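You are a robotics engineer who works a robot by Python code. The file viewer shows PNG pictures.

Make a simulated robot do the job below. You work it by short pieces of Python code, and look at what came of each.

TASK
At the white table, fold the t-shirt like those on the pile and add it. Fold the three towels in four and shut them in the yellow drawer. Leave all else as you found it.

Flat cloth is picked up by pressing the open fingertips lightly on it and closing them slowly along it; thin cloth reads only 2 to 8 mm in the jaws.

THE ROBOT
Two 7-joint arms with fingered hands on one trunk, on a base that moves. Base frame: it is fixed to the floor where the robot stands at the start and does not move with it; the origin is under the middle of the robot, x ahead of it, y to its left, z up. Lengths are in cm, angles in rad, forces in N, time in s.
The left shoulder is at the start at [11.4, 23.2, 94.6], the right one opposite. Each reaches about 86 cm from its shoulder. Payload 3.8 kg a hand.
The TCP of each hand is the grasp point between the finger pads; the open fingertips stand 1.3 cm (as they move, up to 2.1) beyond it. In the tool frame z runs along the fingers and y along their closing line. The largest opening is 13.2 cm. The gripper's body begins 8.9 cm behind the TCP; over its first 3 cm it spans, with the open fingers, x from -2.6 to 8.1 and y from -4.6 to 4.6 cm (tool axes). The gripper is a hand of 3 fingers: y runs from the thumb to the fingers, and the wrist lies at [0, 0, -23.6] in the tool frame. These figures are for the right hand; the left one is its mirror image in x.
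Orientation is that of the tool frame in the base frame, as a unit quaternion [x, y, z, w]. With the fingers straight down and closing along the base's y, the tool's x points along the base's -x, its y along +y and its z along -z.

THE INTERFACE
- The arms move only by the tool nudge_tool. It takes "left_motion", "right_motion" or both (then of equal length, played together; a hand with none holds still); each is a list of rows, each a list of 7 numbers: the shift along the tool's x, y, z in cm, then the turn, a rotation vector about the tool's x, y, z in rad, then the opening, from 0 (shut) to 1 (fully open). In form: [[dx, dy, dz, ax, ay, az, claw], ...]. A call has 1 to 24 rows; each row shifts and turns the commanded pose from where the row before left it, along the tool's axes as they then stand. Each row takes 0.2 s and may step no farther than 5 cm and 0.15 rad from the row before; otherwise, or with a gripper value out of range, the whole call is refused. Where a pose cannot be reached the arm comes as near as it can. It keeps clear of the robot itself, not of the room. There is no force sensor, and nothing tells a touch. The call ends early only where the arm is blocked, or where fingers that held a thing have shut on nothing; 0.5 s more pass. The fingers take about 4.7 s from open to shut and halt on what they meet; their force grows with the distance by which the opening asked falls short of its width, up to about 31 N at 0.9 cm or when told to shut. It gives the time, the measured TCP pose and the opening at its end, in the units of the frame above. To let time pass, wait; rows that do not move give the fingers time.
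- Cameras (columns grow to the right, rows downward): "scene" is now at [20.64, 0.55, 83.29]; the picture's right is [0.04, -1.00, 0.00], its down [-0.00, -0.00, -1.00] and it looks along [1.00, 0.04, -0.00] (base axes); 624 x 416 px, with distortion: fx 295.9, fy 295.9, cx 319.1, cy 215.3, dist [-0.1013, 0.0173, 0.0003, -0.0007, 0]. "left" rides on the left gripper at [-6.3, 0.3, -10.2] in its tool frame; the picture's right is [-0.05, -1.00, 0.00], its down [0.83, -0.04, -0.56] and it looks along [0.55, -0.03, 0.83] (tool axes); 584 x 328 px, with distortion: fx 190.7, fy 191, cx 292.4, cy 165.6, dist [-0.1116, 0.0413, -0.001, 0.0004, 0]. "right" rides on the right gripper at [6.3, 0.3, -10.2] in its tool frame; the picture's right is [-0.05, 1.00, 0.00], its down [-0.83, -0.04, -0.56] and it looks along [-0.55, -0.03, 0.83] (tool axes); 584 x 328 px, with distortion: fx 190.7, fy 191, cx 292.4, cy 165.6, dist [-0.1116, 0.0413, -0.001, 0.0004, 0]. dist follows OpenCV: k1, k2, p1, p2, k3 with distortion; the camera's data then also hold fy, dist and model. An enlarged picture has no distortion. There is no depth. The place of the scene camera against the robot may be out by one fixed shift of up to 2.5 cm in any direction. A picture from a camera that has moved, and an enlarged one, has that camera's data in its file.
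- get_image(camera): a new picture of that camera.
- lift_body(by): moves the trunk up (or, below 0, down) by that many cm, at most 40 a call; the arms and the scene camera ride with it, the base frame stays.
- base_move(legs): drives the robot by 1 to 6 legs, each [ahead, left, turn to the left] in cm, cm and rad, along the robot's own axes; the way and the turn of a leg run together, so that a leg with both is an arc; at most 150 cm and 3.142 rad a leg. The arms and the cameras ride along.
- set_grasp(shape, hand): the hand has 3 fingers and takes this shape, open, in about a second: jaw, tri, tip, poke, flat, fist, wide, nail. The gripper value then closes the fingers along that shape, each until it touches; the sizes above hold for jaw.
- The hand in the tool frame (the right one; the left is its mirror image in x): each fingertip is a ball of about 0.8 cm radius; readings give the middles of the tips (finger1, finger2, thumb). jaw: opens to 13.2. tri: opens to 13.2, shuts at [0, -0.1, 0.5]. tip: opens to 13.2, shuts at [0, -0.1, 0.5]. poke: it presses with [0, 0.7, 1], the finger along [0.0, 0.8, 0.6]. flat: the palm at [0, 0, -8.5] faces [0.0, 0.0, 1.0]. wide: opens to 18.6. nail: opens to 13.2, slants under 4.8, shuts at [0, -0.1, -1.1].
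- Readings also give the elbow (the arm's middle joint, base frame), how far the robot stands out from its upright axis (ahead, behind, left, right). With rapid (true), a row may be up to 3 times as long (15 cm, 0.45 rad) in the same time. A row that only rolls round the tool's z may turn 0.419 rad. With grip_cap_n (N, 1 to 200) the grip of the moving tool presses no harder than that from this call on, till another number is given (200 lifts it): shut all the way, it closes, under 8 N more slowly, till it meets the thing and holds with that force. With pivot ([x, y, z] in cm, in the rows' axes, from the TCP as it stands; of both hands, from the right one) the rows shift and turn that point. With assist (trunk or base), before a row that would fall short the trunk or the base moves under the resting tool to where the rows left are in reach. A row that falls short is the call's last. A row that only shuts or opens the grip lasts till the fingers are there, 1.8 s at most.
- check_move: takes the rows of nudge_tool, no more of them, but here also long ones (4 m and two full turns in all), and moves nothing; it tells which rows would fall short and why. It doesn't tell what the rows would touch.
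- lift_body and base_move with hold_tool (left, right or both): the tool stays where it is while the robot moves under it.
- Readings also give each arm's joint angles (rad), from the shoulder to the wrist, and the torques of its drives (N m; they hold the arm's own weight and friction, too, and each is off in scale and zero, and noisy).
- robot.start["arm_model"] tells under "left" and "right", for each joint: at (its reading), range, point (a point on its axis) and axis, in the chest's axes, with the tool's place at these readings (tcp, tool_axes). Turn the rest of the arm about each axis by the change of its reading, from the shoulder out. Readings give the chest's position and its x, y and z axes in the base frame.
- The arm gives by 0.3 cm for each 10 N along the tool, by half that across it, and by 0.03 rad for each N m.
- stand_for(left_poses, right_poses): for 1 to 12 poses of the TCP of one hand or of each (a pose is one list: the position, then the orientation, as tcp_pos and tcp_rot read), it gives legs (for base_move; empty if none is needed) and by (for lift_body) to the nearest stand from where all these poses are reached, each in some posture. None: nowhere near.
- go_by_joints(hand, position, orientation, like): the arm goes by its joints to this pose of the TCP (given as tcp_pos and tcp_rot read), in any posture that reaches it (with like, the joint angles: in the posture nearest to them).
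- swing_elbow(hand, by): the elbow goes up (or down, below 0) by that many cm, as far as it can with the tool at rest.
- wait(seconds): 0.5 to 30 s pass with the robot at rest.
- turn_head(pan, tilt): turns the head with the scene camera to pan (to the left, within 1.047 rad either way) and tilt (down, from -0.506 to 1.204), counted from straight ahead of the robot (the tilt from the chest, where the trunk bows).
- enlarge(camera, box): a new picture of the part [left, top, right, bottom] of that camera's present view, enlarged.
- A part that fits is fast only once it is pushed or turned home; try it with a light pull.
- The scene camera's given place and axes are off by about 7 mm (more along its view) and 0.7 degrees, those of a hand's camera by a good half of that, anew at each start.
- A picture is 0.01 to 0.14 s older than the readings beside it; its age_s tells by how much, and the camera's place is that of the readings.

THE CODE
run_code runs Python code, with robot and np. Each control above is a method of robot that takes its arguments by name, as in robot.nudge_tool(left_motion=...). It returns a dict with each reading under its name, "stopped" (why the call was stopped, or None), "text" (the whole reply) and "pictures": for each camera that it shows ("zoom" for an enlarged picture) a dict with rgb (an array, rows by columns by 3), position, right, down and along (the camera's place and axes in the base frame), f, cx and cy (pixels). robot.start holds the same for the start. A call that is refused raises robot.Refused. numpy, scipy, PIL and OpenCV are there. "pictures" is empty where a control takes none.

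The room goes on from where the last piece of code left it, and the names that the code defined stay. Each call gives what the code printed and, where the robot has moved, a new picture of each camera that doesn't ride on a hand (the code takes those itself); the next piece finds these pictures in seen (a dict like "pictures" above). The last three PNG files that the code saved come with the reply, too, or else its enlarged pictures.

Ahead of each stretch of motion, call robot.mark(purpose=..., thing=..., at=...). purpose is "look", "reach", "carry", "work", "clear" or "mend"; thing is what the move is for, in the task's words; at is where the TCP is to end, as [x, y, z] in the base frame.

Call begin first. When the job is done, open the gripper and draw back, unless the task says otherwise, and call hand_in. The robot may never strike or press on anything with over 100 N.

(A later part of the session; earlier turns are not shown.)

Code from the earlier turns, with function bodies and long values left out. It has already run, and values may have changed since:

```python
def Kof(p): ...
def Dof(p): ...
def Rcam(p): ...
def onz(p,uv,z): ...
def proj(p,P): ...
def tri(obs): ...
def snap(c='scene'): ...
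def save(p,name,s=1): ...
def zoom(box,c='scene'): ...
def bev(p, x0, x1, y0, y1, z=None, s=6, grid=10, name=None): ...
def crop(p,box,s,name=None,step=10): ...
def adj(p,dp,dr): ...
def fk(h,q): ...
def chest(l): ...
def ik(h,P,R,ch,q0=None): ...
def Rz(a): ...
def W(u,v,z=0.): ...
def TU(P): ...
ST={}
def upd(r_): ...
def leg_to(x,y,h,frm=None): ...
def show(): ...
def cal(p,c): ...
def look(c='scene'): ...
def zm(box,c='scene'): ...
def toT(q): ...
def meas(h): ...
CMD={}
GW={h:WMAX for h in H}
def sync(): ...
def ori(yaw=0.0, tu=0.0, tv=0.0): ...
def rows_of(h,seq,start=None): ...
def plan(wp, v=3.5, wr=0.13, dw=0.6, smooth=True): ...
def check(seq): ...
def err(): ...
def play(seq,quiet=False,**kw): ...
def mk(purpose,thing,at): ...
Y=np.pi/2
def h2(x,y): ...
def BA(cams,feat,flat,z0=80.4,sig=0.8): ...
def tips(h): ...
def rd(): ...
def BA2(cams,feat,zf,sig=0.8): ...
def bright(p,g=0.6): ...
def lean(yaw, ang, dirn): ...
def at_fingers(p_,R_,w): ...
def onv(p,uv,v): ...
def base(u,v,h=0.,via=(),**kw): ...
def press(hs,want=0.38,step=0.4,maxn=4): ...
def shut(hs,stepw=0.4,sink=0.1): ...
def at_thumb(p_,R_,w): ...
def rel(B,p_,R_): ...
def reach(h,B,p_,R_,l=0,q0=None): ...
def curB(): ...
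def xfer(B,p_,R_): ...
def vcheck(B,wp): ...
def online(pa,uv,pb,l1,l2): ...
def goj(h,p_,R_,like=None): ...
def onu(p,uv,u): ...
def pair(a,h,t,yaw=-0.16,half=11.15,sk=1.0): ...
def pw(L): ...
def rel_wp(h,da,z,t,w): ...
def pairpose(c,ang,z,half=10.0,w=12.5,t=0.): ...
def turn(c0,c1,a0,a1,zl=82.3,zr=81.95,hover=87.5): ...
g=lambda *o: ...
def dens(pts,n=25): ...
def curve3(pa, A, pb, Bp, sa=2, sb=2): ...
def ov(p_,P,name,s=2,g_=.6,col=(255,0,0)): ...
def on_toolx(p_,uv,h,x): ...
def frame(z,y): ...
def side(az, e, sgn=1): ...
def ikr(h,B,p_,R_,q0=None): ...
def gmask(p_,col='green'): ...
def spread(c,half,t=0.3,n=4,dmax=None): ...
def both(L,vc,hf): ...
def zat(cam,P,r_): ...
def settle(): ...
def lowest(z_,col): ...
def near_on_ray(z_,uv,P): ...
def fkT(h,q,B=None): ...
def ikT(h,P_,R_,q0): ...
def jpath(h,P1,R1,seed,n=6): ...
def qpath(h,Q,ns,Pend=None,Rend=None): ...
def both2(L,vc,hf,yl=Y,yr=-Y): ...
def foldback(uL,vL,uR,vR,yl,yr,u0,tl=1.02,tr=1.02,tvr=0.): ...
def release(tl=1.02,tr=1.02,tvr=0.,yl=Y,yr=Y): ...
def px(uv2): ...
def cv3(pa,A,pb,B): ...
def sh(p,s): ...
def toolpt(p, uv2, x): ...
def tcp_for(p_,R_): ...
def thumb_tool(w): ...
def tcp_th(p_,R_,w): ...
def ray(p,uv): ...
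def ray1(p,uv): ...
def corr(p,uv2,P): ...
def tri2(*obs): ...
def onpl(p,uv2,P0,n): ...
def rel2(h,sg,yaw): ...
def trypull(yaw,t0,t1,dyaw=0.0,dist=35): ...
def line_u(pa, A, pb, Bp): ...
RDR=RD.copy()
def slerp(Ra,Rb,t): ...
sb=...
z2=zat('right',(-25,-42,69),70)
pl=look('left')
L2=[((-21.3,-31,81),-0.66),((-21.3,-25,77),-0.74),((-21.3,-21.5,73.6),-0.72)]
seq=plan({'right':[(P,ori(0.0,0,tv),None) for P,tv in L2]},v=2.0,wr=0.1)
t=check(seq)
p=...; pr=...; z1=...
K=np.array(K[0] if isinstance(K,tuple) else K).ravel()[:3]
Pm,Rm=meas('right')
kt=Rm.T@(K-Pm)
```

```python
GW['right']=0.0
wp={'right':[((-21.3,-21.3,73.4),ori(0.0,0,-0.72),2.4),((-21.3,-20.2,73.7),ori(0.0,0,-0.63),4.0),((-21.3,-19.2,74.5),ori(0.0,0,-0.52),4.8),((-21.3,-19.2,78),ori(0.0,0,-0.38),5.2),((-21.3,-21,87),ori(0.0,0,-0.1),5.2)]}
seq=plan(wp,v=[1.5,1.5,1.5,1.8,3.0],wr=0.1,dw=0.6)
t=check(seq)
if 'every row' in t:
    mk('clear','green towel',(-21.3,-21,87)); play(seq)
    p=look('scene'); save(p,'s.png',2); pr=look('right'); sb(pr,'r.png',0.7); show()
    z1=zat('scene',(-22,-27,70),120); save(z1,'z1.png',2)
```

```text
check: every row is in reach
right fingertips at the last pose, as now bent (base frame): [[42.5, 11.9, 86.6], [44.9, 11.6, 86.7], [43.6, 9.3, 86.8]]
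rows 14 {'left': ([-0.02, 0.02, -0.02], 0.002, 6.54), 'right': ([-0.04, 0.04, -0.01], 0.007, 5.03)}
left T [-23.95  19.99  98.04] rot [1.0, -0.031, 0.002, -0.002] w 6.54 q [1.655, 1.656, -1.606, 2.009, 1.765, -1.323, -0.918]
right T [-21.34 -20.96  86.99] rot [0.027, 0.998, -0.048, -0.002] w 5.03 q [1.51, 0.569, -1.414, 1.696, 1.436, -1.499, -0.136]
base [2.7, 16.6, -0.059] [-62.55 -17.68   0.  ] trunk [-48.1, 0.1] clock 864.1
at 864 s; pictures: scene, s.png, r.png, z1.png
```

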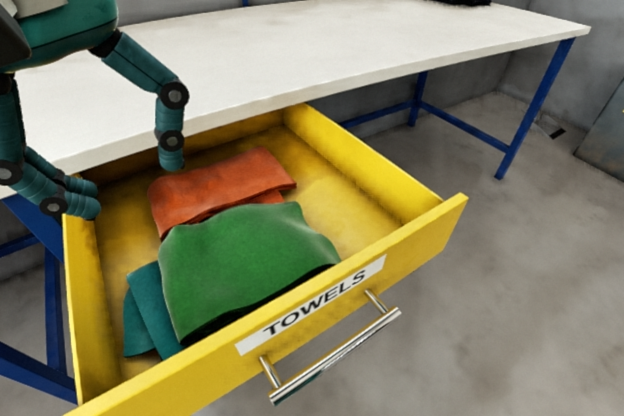

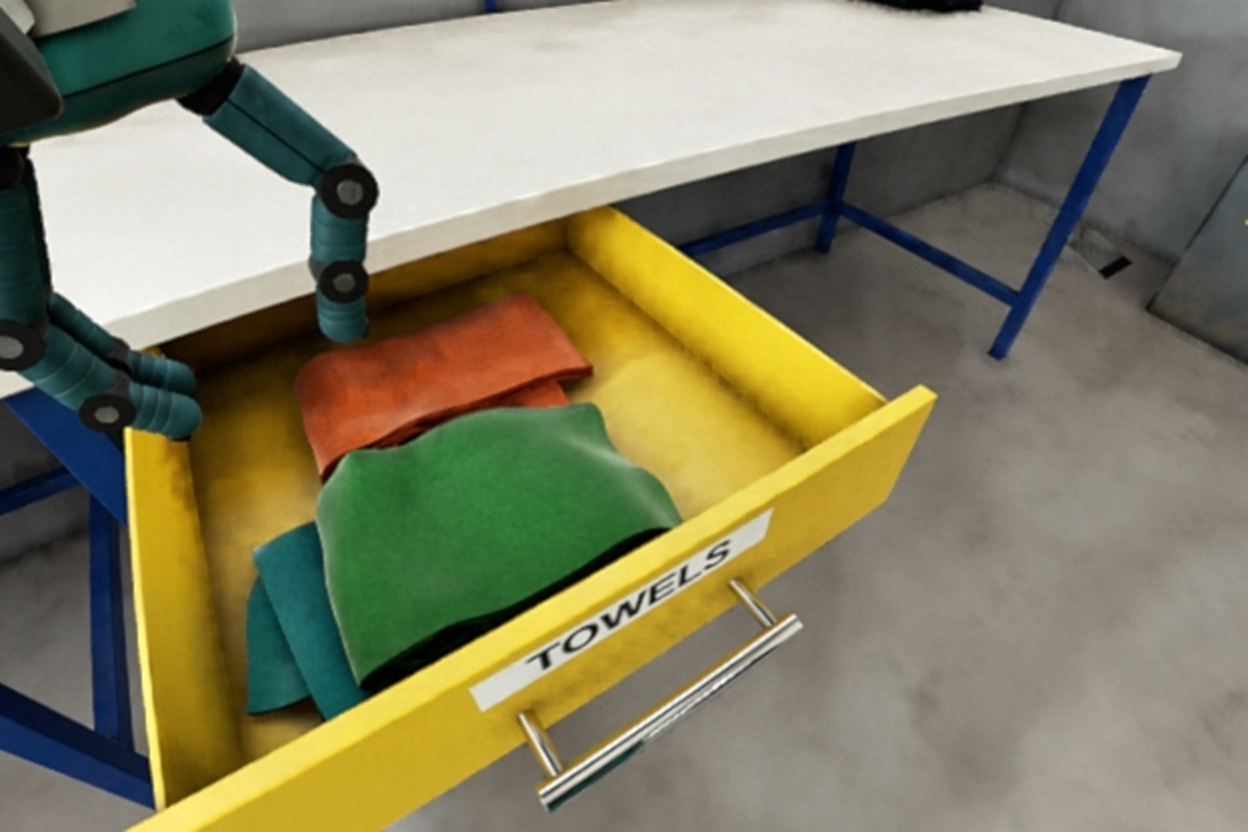

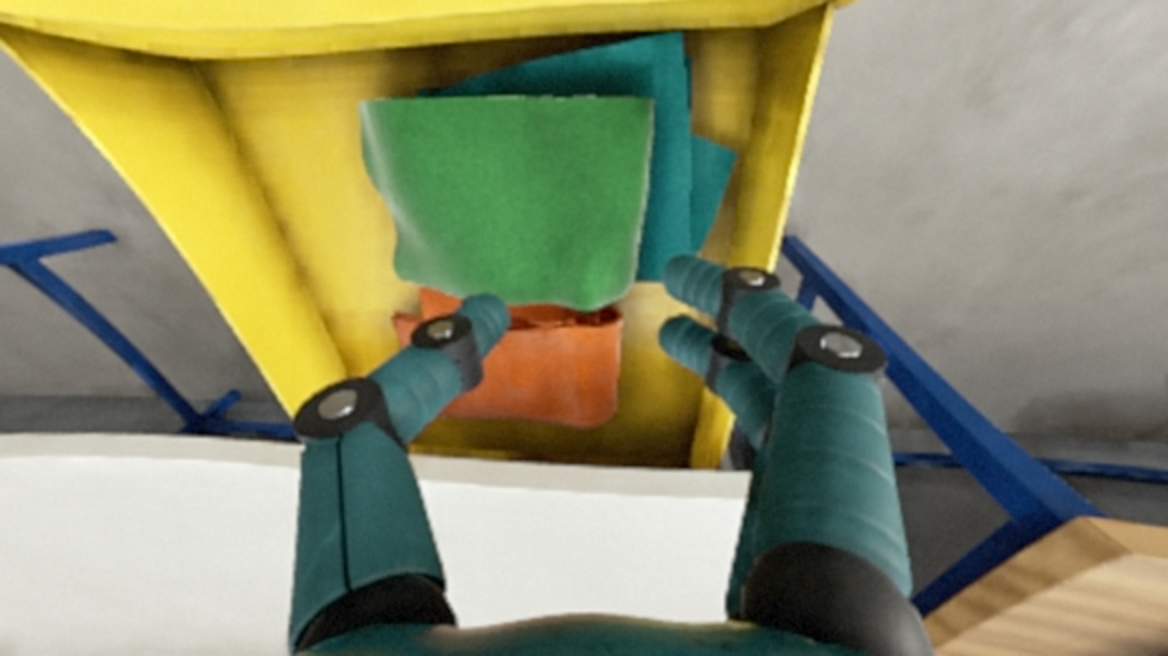

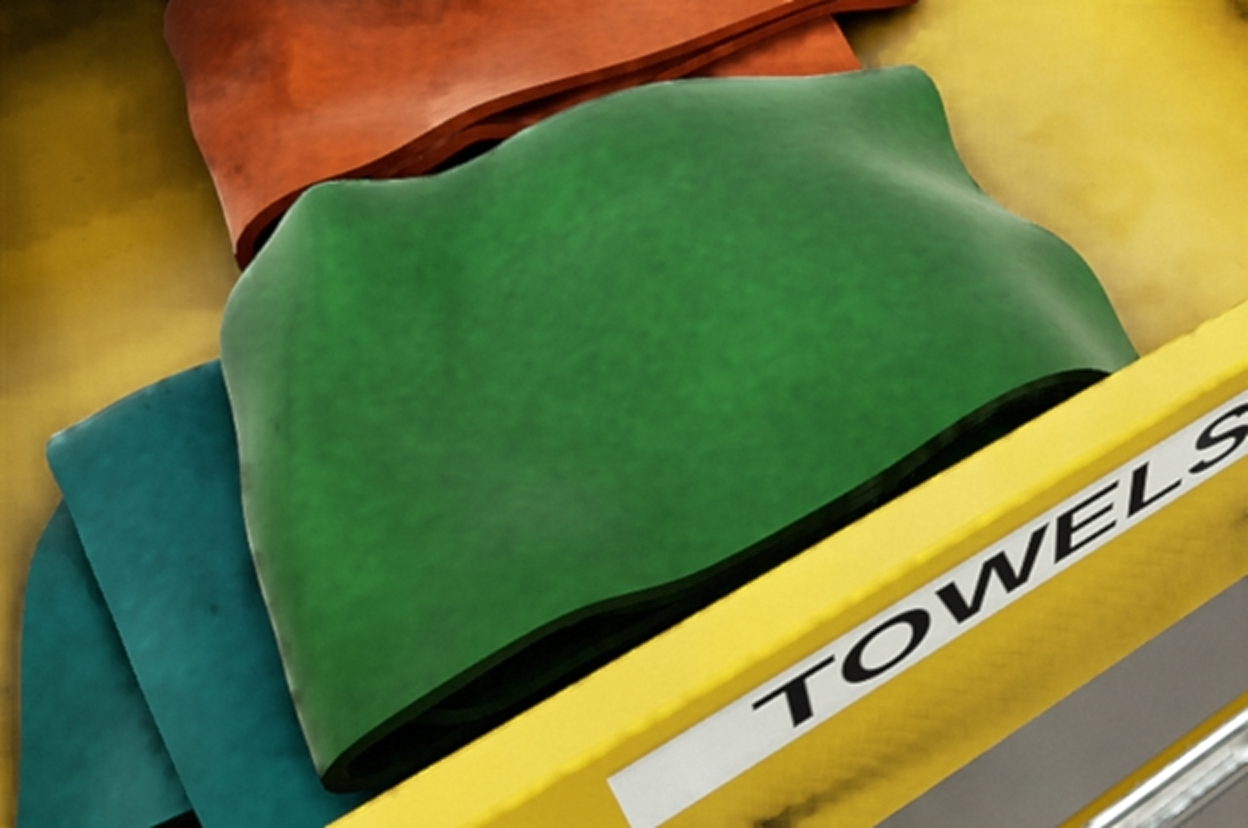

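```python
print('front-left top',tri2((p,(360,682)),(pr,(650,100))))
print('rear-right',tri2((p,(597,405)),(pr,(397,272))))
print('rear-left bump',tri2((p,(350,452)),(pr,(585,309))))
print('teal rear-left',tri2((p,(253,550)),(pr,(692,280))))
print('teal peep',tri2((p,(248,712)),(pr,(737,153))))
zr=zat('right',(-21,-27,71),105); save(zr,'zr.png',2)
pl=look('left'); sb(pl,'l.png',0.7)
b1=bev(p,-34,8,-54,-6,z=72,s=14,grid=5); b2=bev(pr,-34,8,-54,-6,z=72,s=14,grid=5)
save(np.hstack([b1,b2]),'b.png')
```

```text
front-left top (array([-26.84, -18.08,  70.59]), [0.31, 0.31])
rear-right (array([-14.71, -39.55,  69.14]), [0.17, 0.17])
rear-left bump (array([-13.72, -22.37,  73.52]), [0.35, 0.35])
teal rear-left (array([-13.64, -14.19,  68.79]), [0.17, 0.17])
teal peep (array([-23.11, -11.4 ,  66.94]), [0.33, 0.33])
at 864 s; pictures: zr.png, l.png, b.png
```

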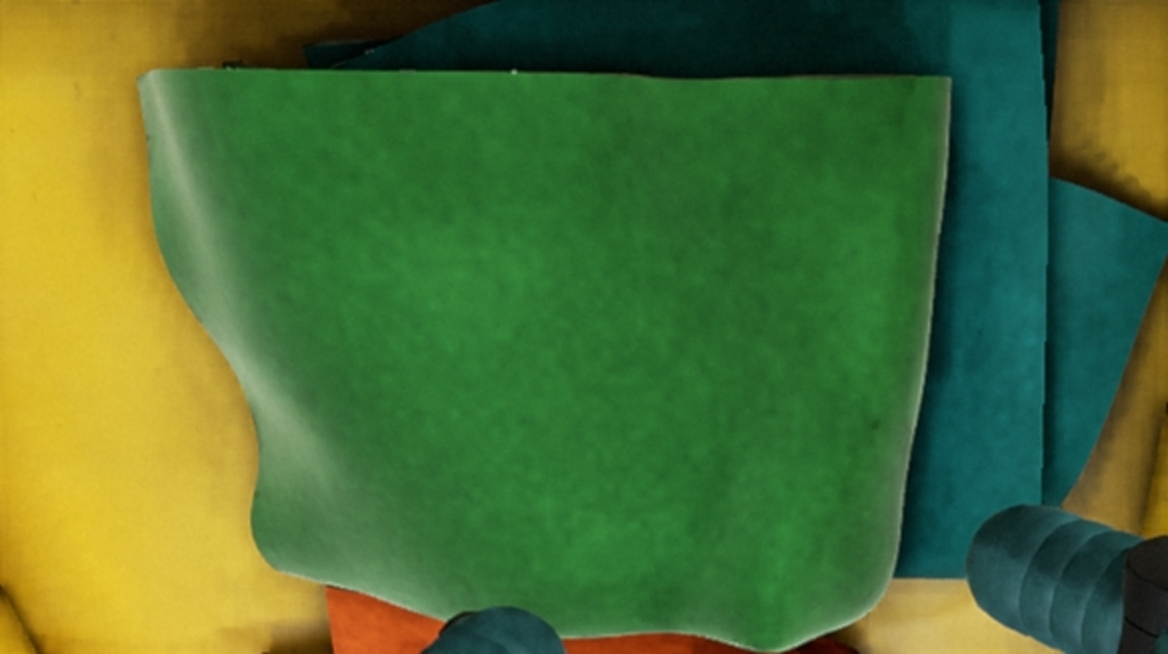

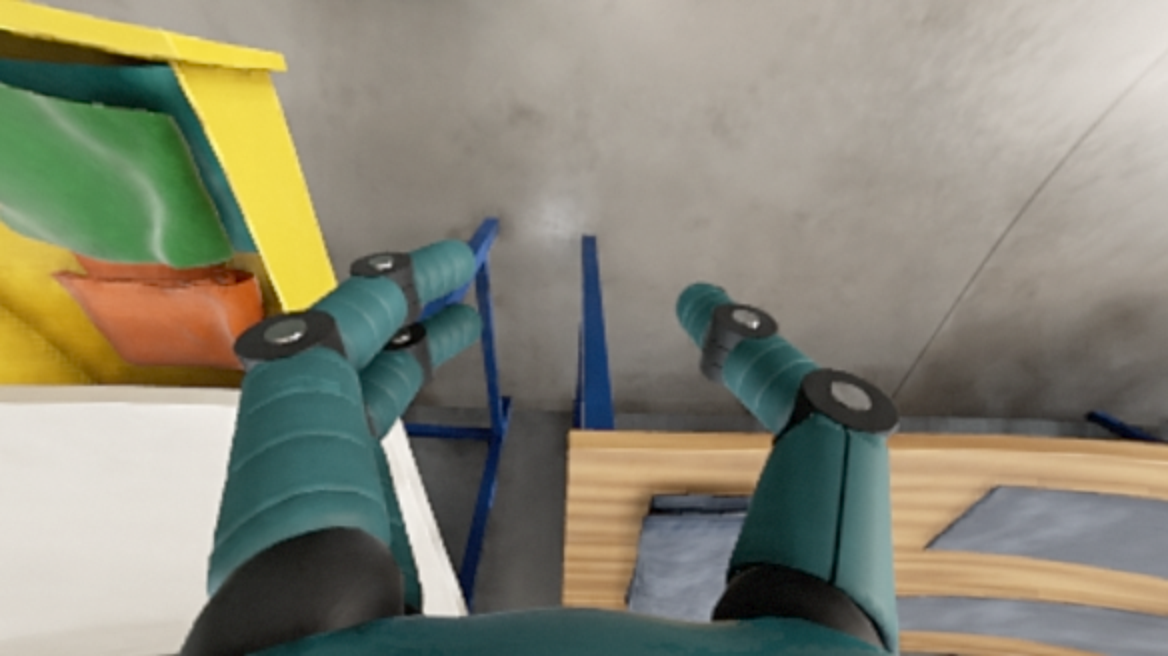

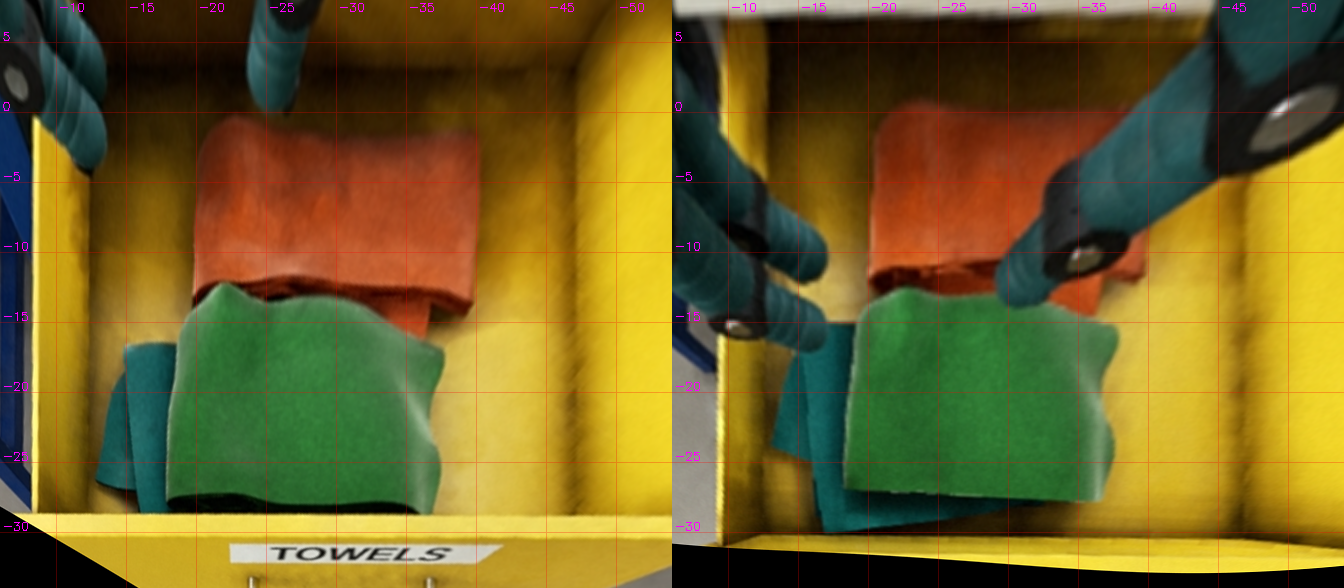

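```python
for q in [(330,770),(420,705),(520,638),(600,602),(700,572),(800,525),(900,470),(1000,398),(1080,368)]:
    print('front',np.round(onu(z1,px(q),-26.9),1))
for q in [(320,182),(440,175),(560,110),(680,80),(800,75),(915,66)]:
    print('rear',np.round(onu(z1,px(q),-13.8),1))
z3=zat('scene',(-27,-26,70),70); sb(z3,'z3.png',0.5)
z4=zat('right',(-27,-36,69),40); sb(z4,'z4.png',0.55)
z5=zat('left',(-20,-25,70),60); sb(z5,'z5.png',0.6)
```

```text
front [[-26.9 -17.8  70.4]]
front [[-26.9 -19.8  70.9]]
front [[-26.9 -22.1  71.3]]
front [[-26.9 -23.8  71. ]]
front [[-26.9 -26.   70. ]]
front [[-26.9 -28.5  69.6]]
front [[-26.9 -31.2  69.5]]
front [[-26.9 -34.1  70.1]]
front [[-26.9 -36.6  69.4]]
rear [[-13.8 -22.3  73.4]]
rear [[-13.8 -25.   72.1]]
rear [[-13.8 -28.4  72.6]]
rear [[-13.8 -31.9  71.9]]
rear [[-13.8 -35.5  70.2]]
rear [[-13.8 -39.5  68.5]]
at 864 s; pictures: z3.png, z4.png, z5.png
```

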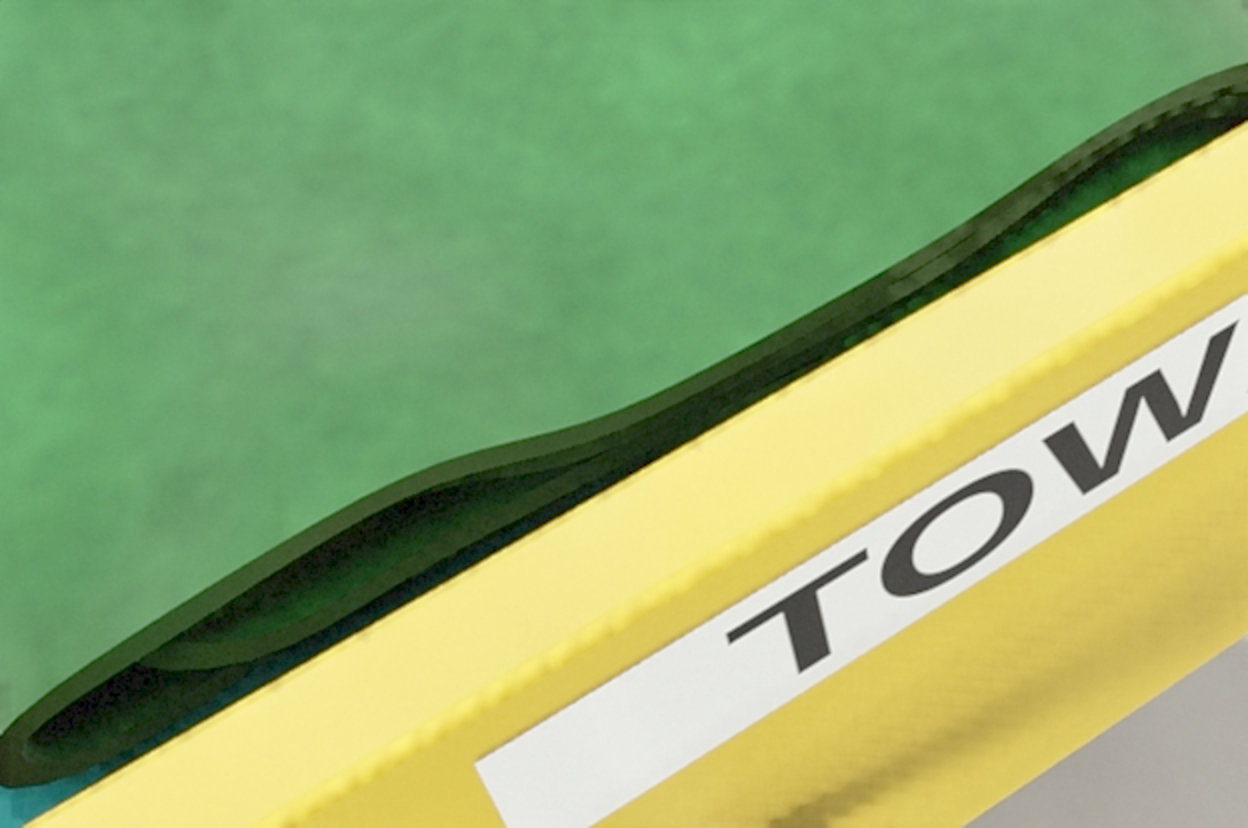

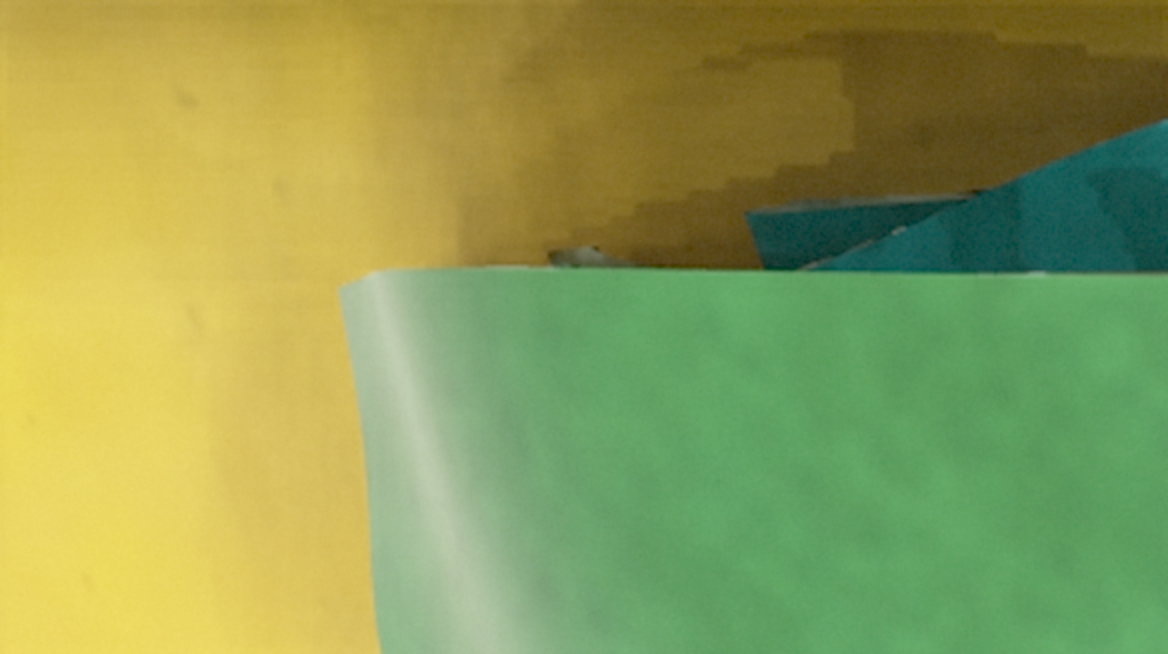

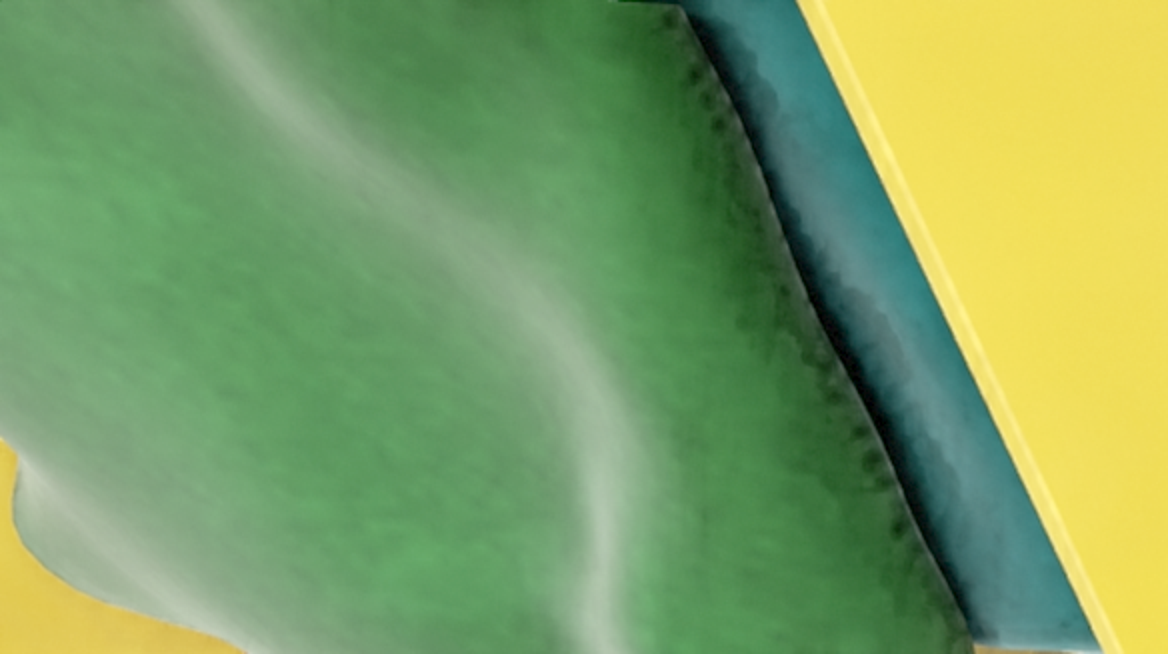

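```python
for q in [(545,800),(795,624),(670,712)]: print(np.round(onz(p,px(q),69.8),2))
print(np.round(RDR-ori(Y,0.8),4).max(), 'scene cam',p['position'])
tz=RDR[:,2]; print(np.round(RDR,2))
def pathD(vv,tu=0.8,ub=-36.9):
    R_=ori(Y,tu); t_=R_[:,2]; bar=np.array([ub,vv,69.8])
    return [((-28,-28,87),ori(0.7,0.2),4.2),((-37.5,vv,82),ori(1.35,tu*0.65),3.4),(bar-4.0*t_,R_,3.2),(bar+0.7*t_,R_,3.2)]
for vv in (-31,-33):
  for tu in (0.8,0.7):
    print(vv,tu); w_=pathD(vv,tu); R_=w_[-1][1]
    check(plan({'right':w_+[(w_[-1][0]+[34.5,0,0],R_,3.2)]},v=4.5,wr=.14))
```

```text
[[-36.61 -23.13  69.8 ]]
[[-36.68 -38.89  69.8 ]]
[[-36.56 -30.31  69.8 ]]
0.0 scene cam [-43.79 -23.02 100.47]
[[-0.   -0.7   0.72]
 [-1.    0.    0.  ]
 [-0.   -0.72 -0.7 ]]
-31 0.8
check: right hand would fall short: row 10, 11, 12, 13, 14, 15 (row 10: joint 4 at its end (1 is at the shoulder); short by 1.9 cm and 0.105 rad; another posture of the arm reaches the last pose; with assist the robot looks for a place from which the rows are in reach)
right fingertips at the last pose, as now bent (base frame): [[60.5, -1.4, 66.5], [60.6, 1.0, 66.5], [65.1, -0.5, 71.5]]
-31 0.7
check: right hand would fall short: row 11, 12, 13, 14 (row 11: joint 3, 4 at its end (1 is at the shoulder); short by 2.1 cm and 0.122 rad; another posture of the arm reaches the last pose; with assist the robot looks for a place from which the rows are in reach)
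right fingertips at the last pose, as now bent (base frame): [[60.2, -1.4, 66.6], [60.3, 1.0, 66.6], [65.3, -0.5, 71.2]]
-33 0.8
check: right hand would fall short: row 9, 10, 11, 12, 13, 14 (row 9: joint 4 at its end (1 is at the shoulder); short by 0.9 cm and 0.052 rad; another posture of the arm reaches the last pose; with assist the robot looks for a place from which the rows are in reach)
right fingertips at the last pose, as now bent (base frame): [[60.4, -3.4, 66.5], [60.5, -1.0, 66.5], [65.0, -2.5, 71.5]]
-33 0.7
check: right hand would fall short: row 10, 11, 12, 13 (row 10: joint 4 at its end (1 is at the shoulder); short by 2.0 cm and 0.105 rad; another posture of the arm reaches the last pose; with assist the robot looks for a place from which the rows are in reach)
right fingertips at the last pose, as now bent (base frame): [[60.0, -3.4, 66.6], [60.2, -1.0, 66.6], [65.2, -2.5, 71.2]]
at 864 s; pictures: scene
```

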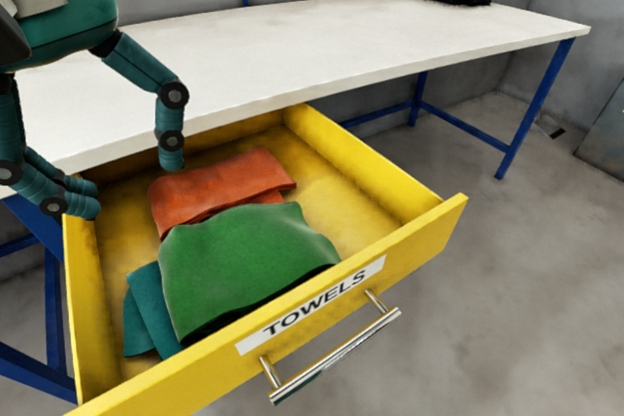

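```python
for B in [(-63.5,-28,0),(-66,-28,0),(-68,-26,0)]:
    dB=np.array([B[0]+62.55,B[1]+17.68,0]); st=CMD['right'][0]+dB
    R_=RDR; t_=R_[:,2]; bar=np.array([-36.7,-31,69.8])
    w_=[(st+[-6,0,0],ori(0.75,0.2)),((-37.5,-31,82),ori(1.4,0.55)),(bar-4.0*t_,R_),(bar+0.7*t_,R_),(bar+0.7*t_+[34.5,0,0],R_)]
    print(B); vcheck(B,{'right':w_})
print({k:ST[k] for k in ST if 'stands' in k or 'out' in k})
```

```text
(-63.5, -28, 0)
check: right hand would fall short: row 9, 10, 11, 12, 13, 14, 15 (row 9: the arm would meet the robot's body; short by 1.2 cm and 0.087 rad; another posture of the arm reaches the last pose; with assist the robot looks for a place from which the rows are in reach)
right fingertips at the last pose, as now bent (base frame): [[62.2, 8.8, 66.5], [62.4, 11.2, 66.5], [66.9, 9.8, 71.5]]
(-66, -28, 0)
check: right hand would fall short: row 9, 10, 11, 12, 13, 14, 15 (row 9: the arm would meet the robot's body; short by 0.5 cm and 0.035 rad; another posture of the arm reaches the last pose; with assist the robot looks for a place from which the rows are in reach)
right fingertips at the last pose, as now bent (base frame): [[64.7, 8.7, 66.5], [64.9, 11.1, 66.5], [69.4, 9.7, 71.5]]
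(-68, -26, 0)
check: right hand would fall short: row 10, 11, 12, 13, 14, 15 (row 10: the arm would meet the robot's body; short by 1.2 cm and 0.105 rad; another posture of the arm reaches the last pose; with assist the robot looks for a place from which the rows are in reach)
right fingertips at the last pose, as now bent (base frame): [[66.6, 6.6, 66.5], [66.7, 9.0, 66.5], [71.3, 7.5, 71.5]]
{'stands out': [45.0, 28.0, 61.0, 35.0], "left joints allow a turn about the tool's z of": [2.094, -3.84], "right joints allow a turn about the tool's z of": [3.316, -2.793], 'right hand out of reach, approached as far as the arm can': "row 3 (row 3: the arm would meet the robot's body; short by 0.4 cm and 0.0 rad)"}
at 864 s; pictures: scene
```

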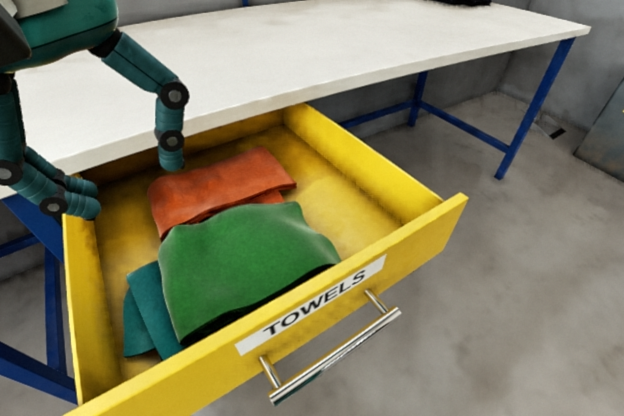

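```python
for B in [(-72,-17.7,0),(-75,-17.7,0),(-78,-17.7,0),(-75,-22,0)]:
    dB=np.array([B[0]+62.55,B[1]+17.68,0]); st=CMD['right'][0]+dB
    R_=RDR; t_=R_[:,2]; bar=np.array([-36.7,-31,69.8])
    w_=[((-38,-28,81),ori(1.0,0.45)),(bar-4.0*t_,R_),(bar+0.7*t_,R_),(bar+0.7*t_+[34.5,0,0],R_)]
    print(B,np.round(st,1)); vcheck(B,{'right':w_})
# what the start pictures / hand cameras tell about the floor behind
print(TU([0,0,0]))
```

```text
(-72, -17.7, 0) [-30.8 -21.   87. ]
check: every row is in reach
right fingertips at the last pose, as now bent (base frame): [[70.1, -1.9, 66.5], [70.3, 0.5, 66.5], [74.8, -1.0, 71.5]]
(-75, -17.7, 0) [-33.8 -21.   87. ]
check: right hand would fall short: row 24 (row 24: the arm is stretched; short by 2.3 cm and 0.0 rad; the last pose is in reach with the trunk moved by -10.0 cm; with assist the robot looks for a place from which the rows are in reach)
right fingertips at the last pose, as now bent (base frame): [[73.1, -2.1, 66.5], [73.3, 0.3, 66.5], [77.8, -1.2, 71.5]]
(-78, -17.7, 0) [-36.8 -21.   87. ]
check: right hand would fall short: row 23, 24 (row 23: the arm is stretched; short by 0.5 cm and 0.0 rad; the last pose is in reach with the trunk moved by -10.0 cm; with assist the robot looks for a place from which the rows are in reach)
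right fingertips at the last pose, as now bent (base frame): [[76.1, -2.3, 66.5], [76.3, 0.1, 66.5], [80.8, -1.3, 71.5]]
(-75, -22, 0) [-33.8 -25.3  87. ]
check: right hand would fall short: row 24 (row 24: the arm is stretched; short by 3.3 cm and 0.0 rad; the last pose is in reach with the trunk moved by -10.0 cm; with assist the robot looks for a place from which the rows are in reach)
right fingertips at the last pose, as now bent (base frame): [[73.4, 2.2, 66.5], [73.5, 4.6, 66.5], [78.0, 3.1, 71.5]]
[-64.25 -34.41   0.  ]
at 864 s; pictures: scene
```

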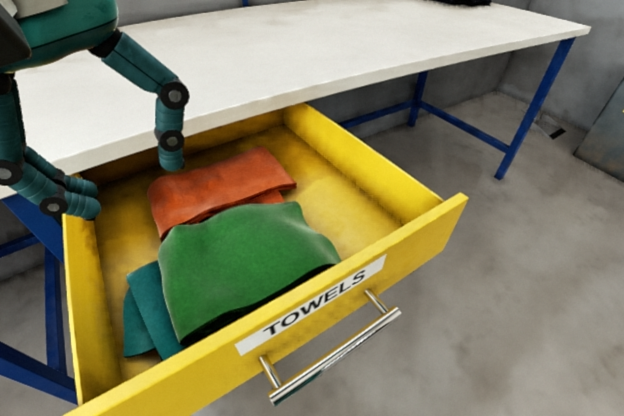

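```python
for B in [(-67,-17.7,0),(-69,-17.7,0),(-70.5,-17.7,0)]:
    dB=np.array([B[0]+62.55,B[1]+17.68,0]); st=CMD['right'][0]+dB
    R_=RDR; t_=R_[:,2]; bar=np.array([-36.7,-31,69.8])
    w_=[((-37,-28,81),ori(1.0,0.45)),(bar-4.0*t_,R_),(bar+0.7*t_,R_),(bar+0.7*t_+[35.5,0,0],R_)]
    print(B,np.round(st,1)); vcheck(B,{'right':w_})
```

```text
(-67, -17.7, 0) [-25.8 -21.   87. ]
check: every row is in reach
right fingertips at the last pose, as now bent (base frame): [[66.1, -1.7, 66.5], [66.2, 0.7, 66.4], [70.8, -0.7, 71.5]]
(-69, -17.7, 0) [-27.8 -21.   87. ]
check: every row is in reach
right fingertips at the last pose, as now bent (base frame): [[68.1, -1.8, 66.4], [68.3, 0.6, 66.4], [72.8, -0.9, 71.4]]
(-70.5, -17.7, 0) [-29.3 -21.   87. ]
check: every row is in reach
right fingertips at the last pose, as now bent (base frame): [[69.6, -1.9, 66.5], [69.7, 0.5, 66.5], [74.3, -0.9, 71.5]]
at 864 s; pictures: scene
```

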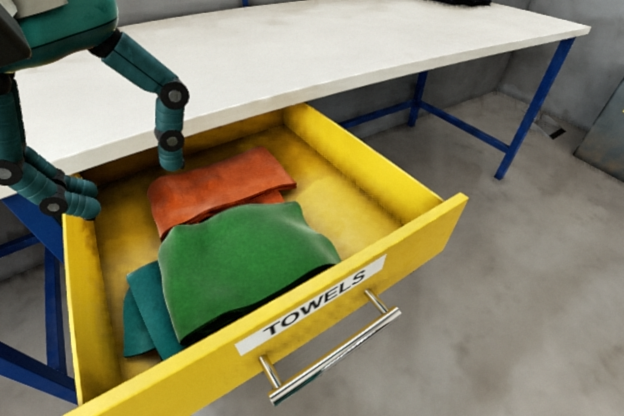

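```python
R_=RDR; t_=R_[:,2]; bar=np.array([-36.7,-31,69.8])
mk('reach','yellow drawer',bar-4.0*t_)
base(-69.5,-17.7,0.)
seq=plan({'right':[((-37,-28,81),ori(1.0,0.45),3.6),(bar-4.0*t_,R_,3.2)]},v=3.0,wr=0.13)
t=check(seq)
if 'every row' in t:
    play(seq); 
p=look('scene'); save(p,'s.png',2); pr=look('right'); sb(pr,'r.png',0.8); show()
```

```text
base [-68.89 -17.65] 0.0
check: every row is in reach
right fingertips at the last pose, as now bent (base frame): [[22.8, 0.8, 69.8], [23.0, 3.2, 69.8], [27.5, 1.7, 74.8]]
rows 14 {'left': ([-0.09, 0.01, 0.06], 0.002, 6.54), 'right': ([-0.08, -0.07, 0.06], 0.006, 3.24)}
left T [-30.81  19.99  98.02] rot [1.0, -0.031, -0.001, 0.0] w 6.54 q [1.656, 1.658, -1.604, 2.005, 1.77, -1.328, -0.922]
right T [-39.65 -31.07  72.65] rot [-0.633, 0.669, -0.285, 0.266] w 3.24 q [1.306, 0.433, -2.328, 2.204, 0.045, -1.735, -0.548]
base [-3.64, 17.01, -0.06] [-68.91 -17.65   0.  ] trunk [-48.1, 0.1] clock 868.9
at 869 s; pictures: scene, s.png, r.png
```

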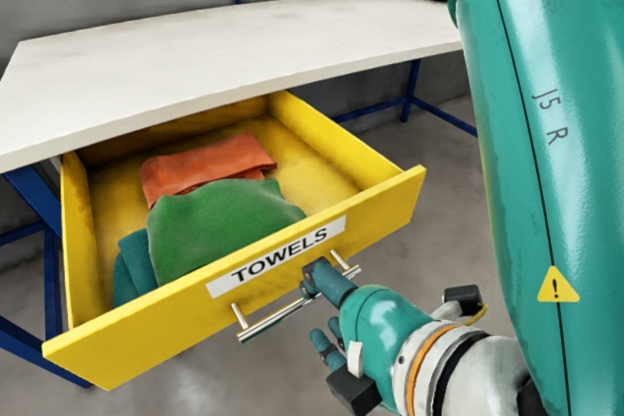

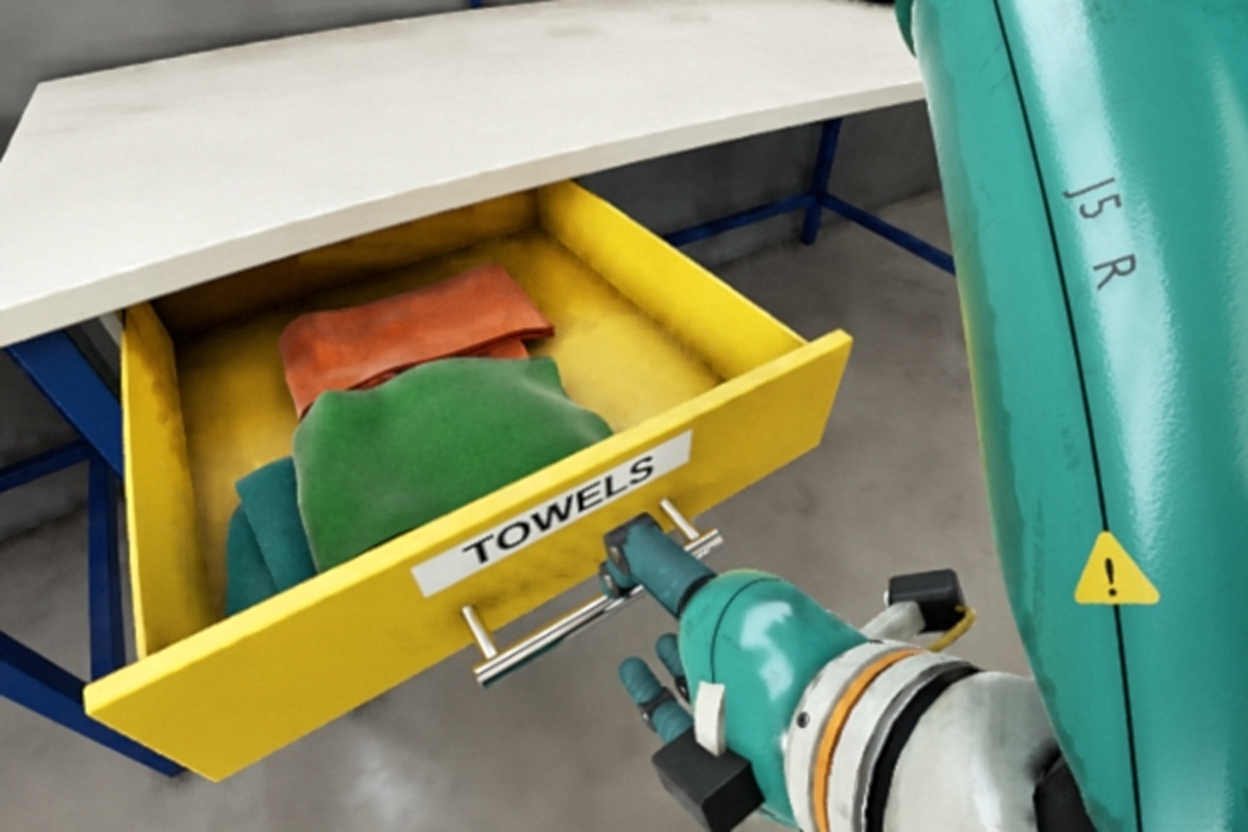

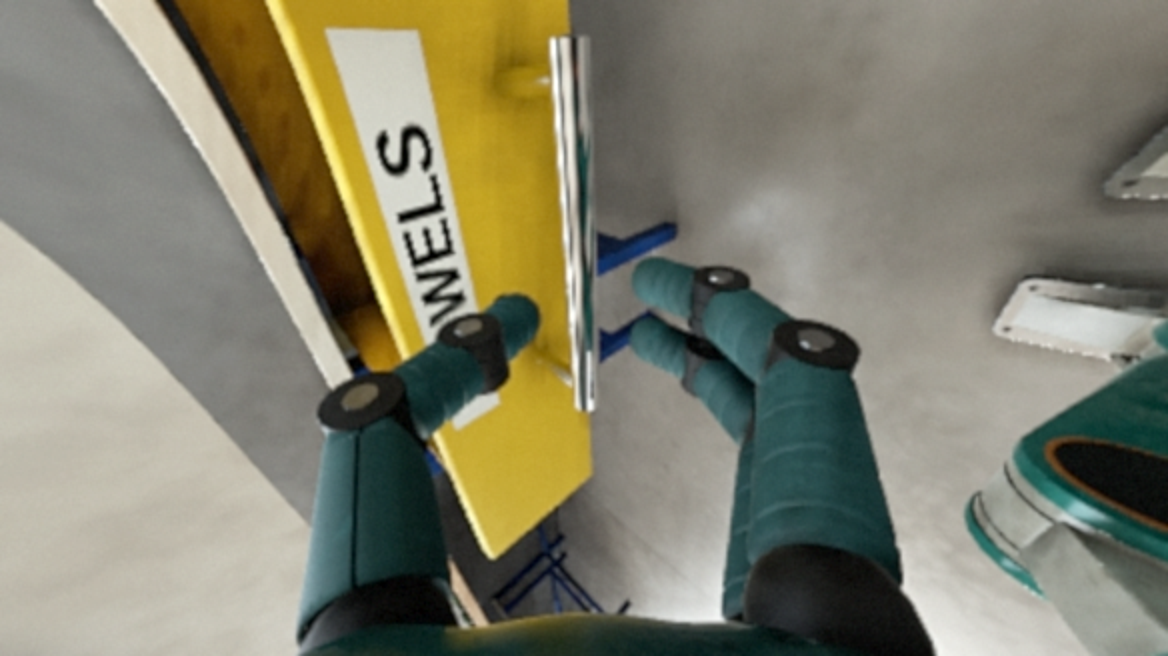

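```python
a=tri2((p,(480,680)),(pr,(585,408))); b_=tri2((p,(718,536)),(pr,(570,40))); print(a,b_)
Pm,Rm=meas('right'); mid=(a[0]+b_[0])/2; print('bar',mid,'in tool',np.round(Rm.T@(mid-Pm),2))
print('panel corners',onz(p,px((85,697)),76.7),onz(p,px((850,337)),76.7))
```

```text
(array([-36.83, -23.12,  70.45]), [0.1, 0.1]) (array([-36.85, -38.72,  70.29]), [0.1, 0.1])
bar [-36.84 -30.92  70.37] in tool [-0.16 -0.32  3.6 ]
panel corners [[-31.73  -8.55  76.7 ]] [[-32.49 -53.18  76.7 ]]
at 869 s; pictures: none, as the robot has not moved
```

```python
bar=np.array([-36.8,-31,70.15]); G0=bar+0.7*t_
mk('reach','yellow drawer',G0)
play(plan({'right':[(G0,RDR,3.2)]},v=1.6),quiet=True)
play({'right':[(G0,RDR,0.0)]})
print(tips('right'))
mk('work','yellow drawer',G0+[30.5,0,0])
seq=plan({'right':[(G0+[1.5,0,0],RDR,0.0),(G0+[26,0,0],RDR,0.0),(G0+[30.5,0,0],RDR,0.0)]},v=[0.8,2.0,1.2])
t=check(seq)
if 'every row' in t:
    play(seq)
p=look('scene'); save(p,'s.png',2); pr=look('right'); sb(pr,'r.png',0.8); show()
```

```text
rows 1 {'left': ([0.04, 0.01, 0.01], 0.0, 6.54), 'right': ([0.74, -0.08, -0.26], 0.006, 0.23)}
[[-35.53 -32.26  68.83]
 [-35.69 -29.82  68.81]
 [-35.27 -31.08  69.57]]
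check: every row is in reach
right fingertips at the last pose, as now bent (base frame): [[58.4, -1.3, 69.1], [58.4, 1.1, 69.1], [58.8, -0.1, 69.9]]
rows 18 {'left': ([-0.16, -0.05, 0.11], 0.003, 6.54), 'right': ([-1.12, -0.25, -0.77], 0.006, 0.0)}
left T [-30.88  19.92  98.07] rot [1.0, -0.031, -0.001, -0.001] w 6.54 q [1.655, 1.655, -1.604, 2.004, 1.77, -1.326, -0.922]
right T [ -6.92 -31.25  68.89] rot [-0.631, 0.672, -0.282, 0.265] w 0.0 q [1.396, 0.417, -2.142, 1.124, 0.356, -0.656, -0.974]
base [-3.64, 17.01, -0.06] [-68.91 -17.65   0.  ] trunk [-48.1, 0.1] clock 875.9
at 876 s; pictures: scene, s.png, r.png
```

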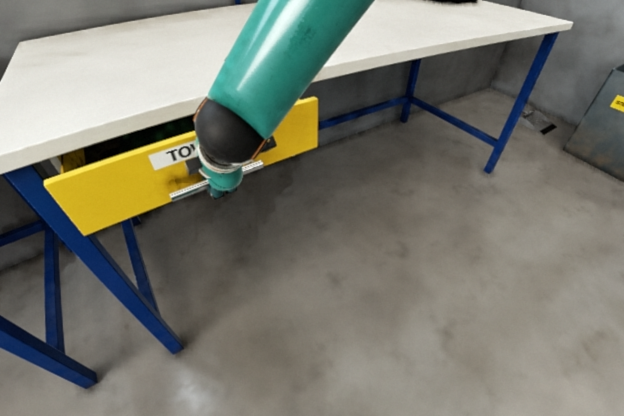

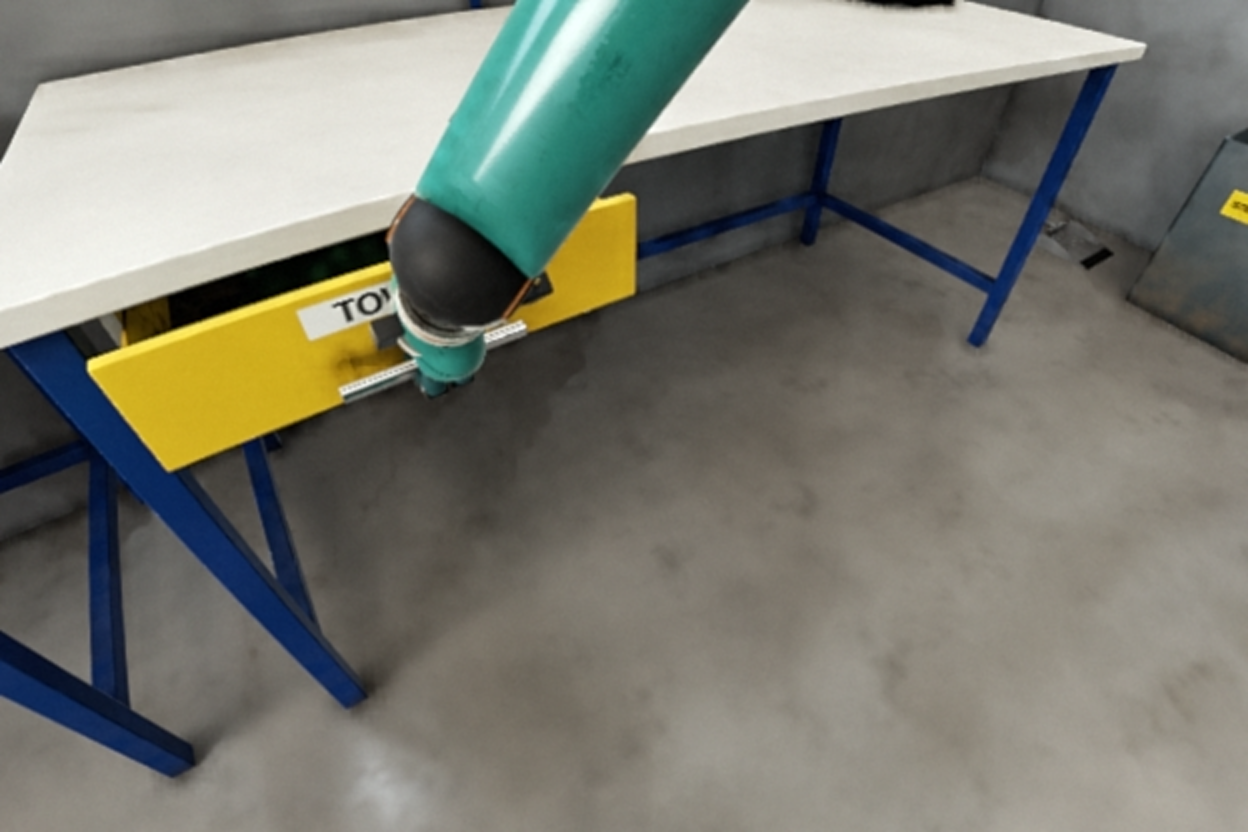

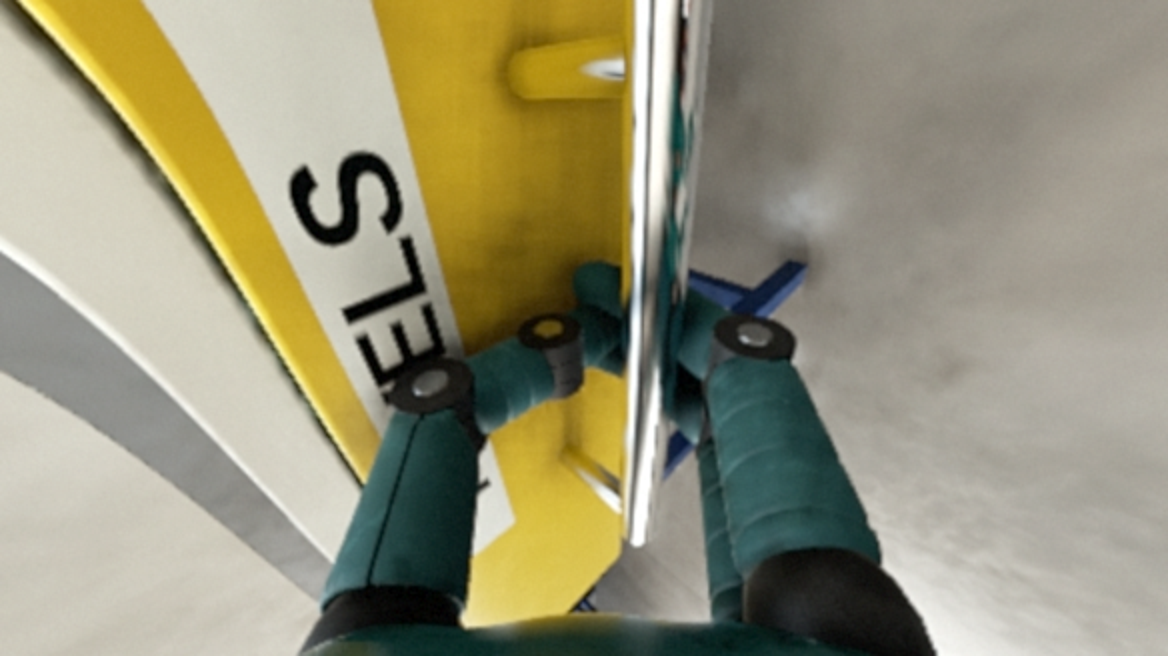

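```python
a=tri2((p,(342,395)),(pr,(636,544))); print('bar left end',a)
print('bar right end',onz(p,px((524,328)),70.3), 'left',onz(p,px((342,395)),70.3))
print('panel corners',onz(p,px((88,366)),76.7),onz(p,px((635,198)),76.7))
Pm,Rm=meas('right'); print('bar in tool',np.round(Rm.T@(a[0]-Pm),2))
print(np.round(tips('right'),2))
print([k for k in ST.keys()])
print({k:ST[k] for k in ST if 'torq' in k})
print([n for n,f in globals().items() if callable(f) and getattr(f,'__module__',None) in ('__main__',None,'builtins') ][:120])
```

```text
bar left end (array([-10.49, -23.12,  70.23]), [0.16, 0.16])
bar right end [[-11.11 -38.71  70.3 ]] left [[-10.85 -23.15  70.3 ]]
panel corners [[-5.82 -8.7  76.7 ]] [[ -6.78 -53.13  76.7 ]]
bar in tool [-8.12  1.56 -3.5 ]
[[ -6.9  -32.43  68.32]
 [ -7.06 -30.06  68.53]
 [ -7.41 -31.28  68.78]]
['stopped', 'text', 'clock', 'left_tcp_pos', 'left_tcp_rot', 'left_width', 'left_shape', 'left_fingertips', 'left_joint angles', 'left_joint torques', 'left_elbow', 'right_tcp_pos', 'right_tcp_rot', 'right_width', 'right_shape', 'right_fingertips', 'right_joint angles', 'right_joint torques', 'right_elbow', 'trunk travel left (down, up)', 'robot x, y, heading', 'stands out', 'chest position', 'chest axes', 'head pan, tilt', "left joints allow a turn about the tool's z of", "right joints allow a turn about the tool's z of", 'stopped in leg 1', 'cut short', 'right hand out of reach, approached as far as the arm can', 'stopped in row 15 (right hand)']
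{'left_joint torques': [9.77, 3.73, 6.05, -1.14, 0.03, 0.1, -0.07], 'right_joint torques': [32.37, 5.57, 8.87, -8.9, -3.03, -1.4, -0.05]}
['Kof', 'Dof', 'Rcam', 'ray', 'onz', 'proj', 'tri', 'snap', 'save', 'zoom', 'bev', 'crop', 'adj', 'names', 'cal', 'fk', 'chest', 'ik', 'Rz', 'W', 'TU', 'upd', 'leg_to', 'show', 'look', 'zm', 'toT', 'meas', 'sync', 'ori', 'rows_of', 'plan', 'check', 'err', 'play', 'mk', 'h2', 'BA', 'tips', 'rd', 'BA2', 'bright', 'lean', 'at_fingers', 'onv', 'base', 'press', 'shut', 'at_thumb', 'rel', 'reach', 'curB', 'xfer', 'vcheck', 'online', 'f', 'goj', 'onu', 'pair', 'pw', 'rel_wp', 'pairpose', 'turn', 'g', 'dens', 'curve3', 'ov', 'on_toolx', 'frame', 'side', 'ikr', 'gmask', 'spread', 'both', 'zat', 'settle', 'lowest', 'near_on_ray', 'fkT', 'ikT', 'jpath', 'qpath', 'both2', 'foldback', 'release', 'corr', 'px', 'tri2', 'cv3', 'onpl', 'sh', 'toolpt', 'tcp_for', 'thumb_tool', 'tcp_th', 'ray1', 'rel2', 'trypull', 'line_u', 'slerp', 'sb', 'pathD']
at 876 s; pictures: none, as the robot has not moved
```

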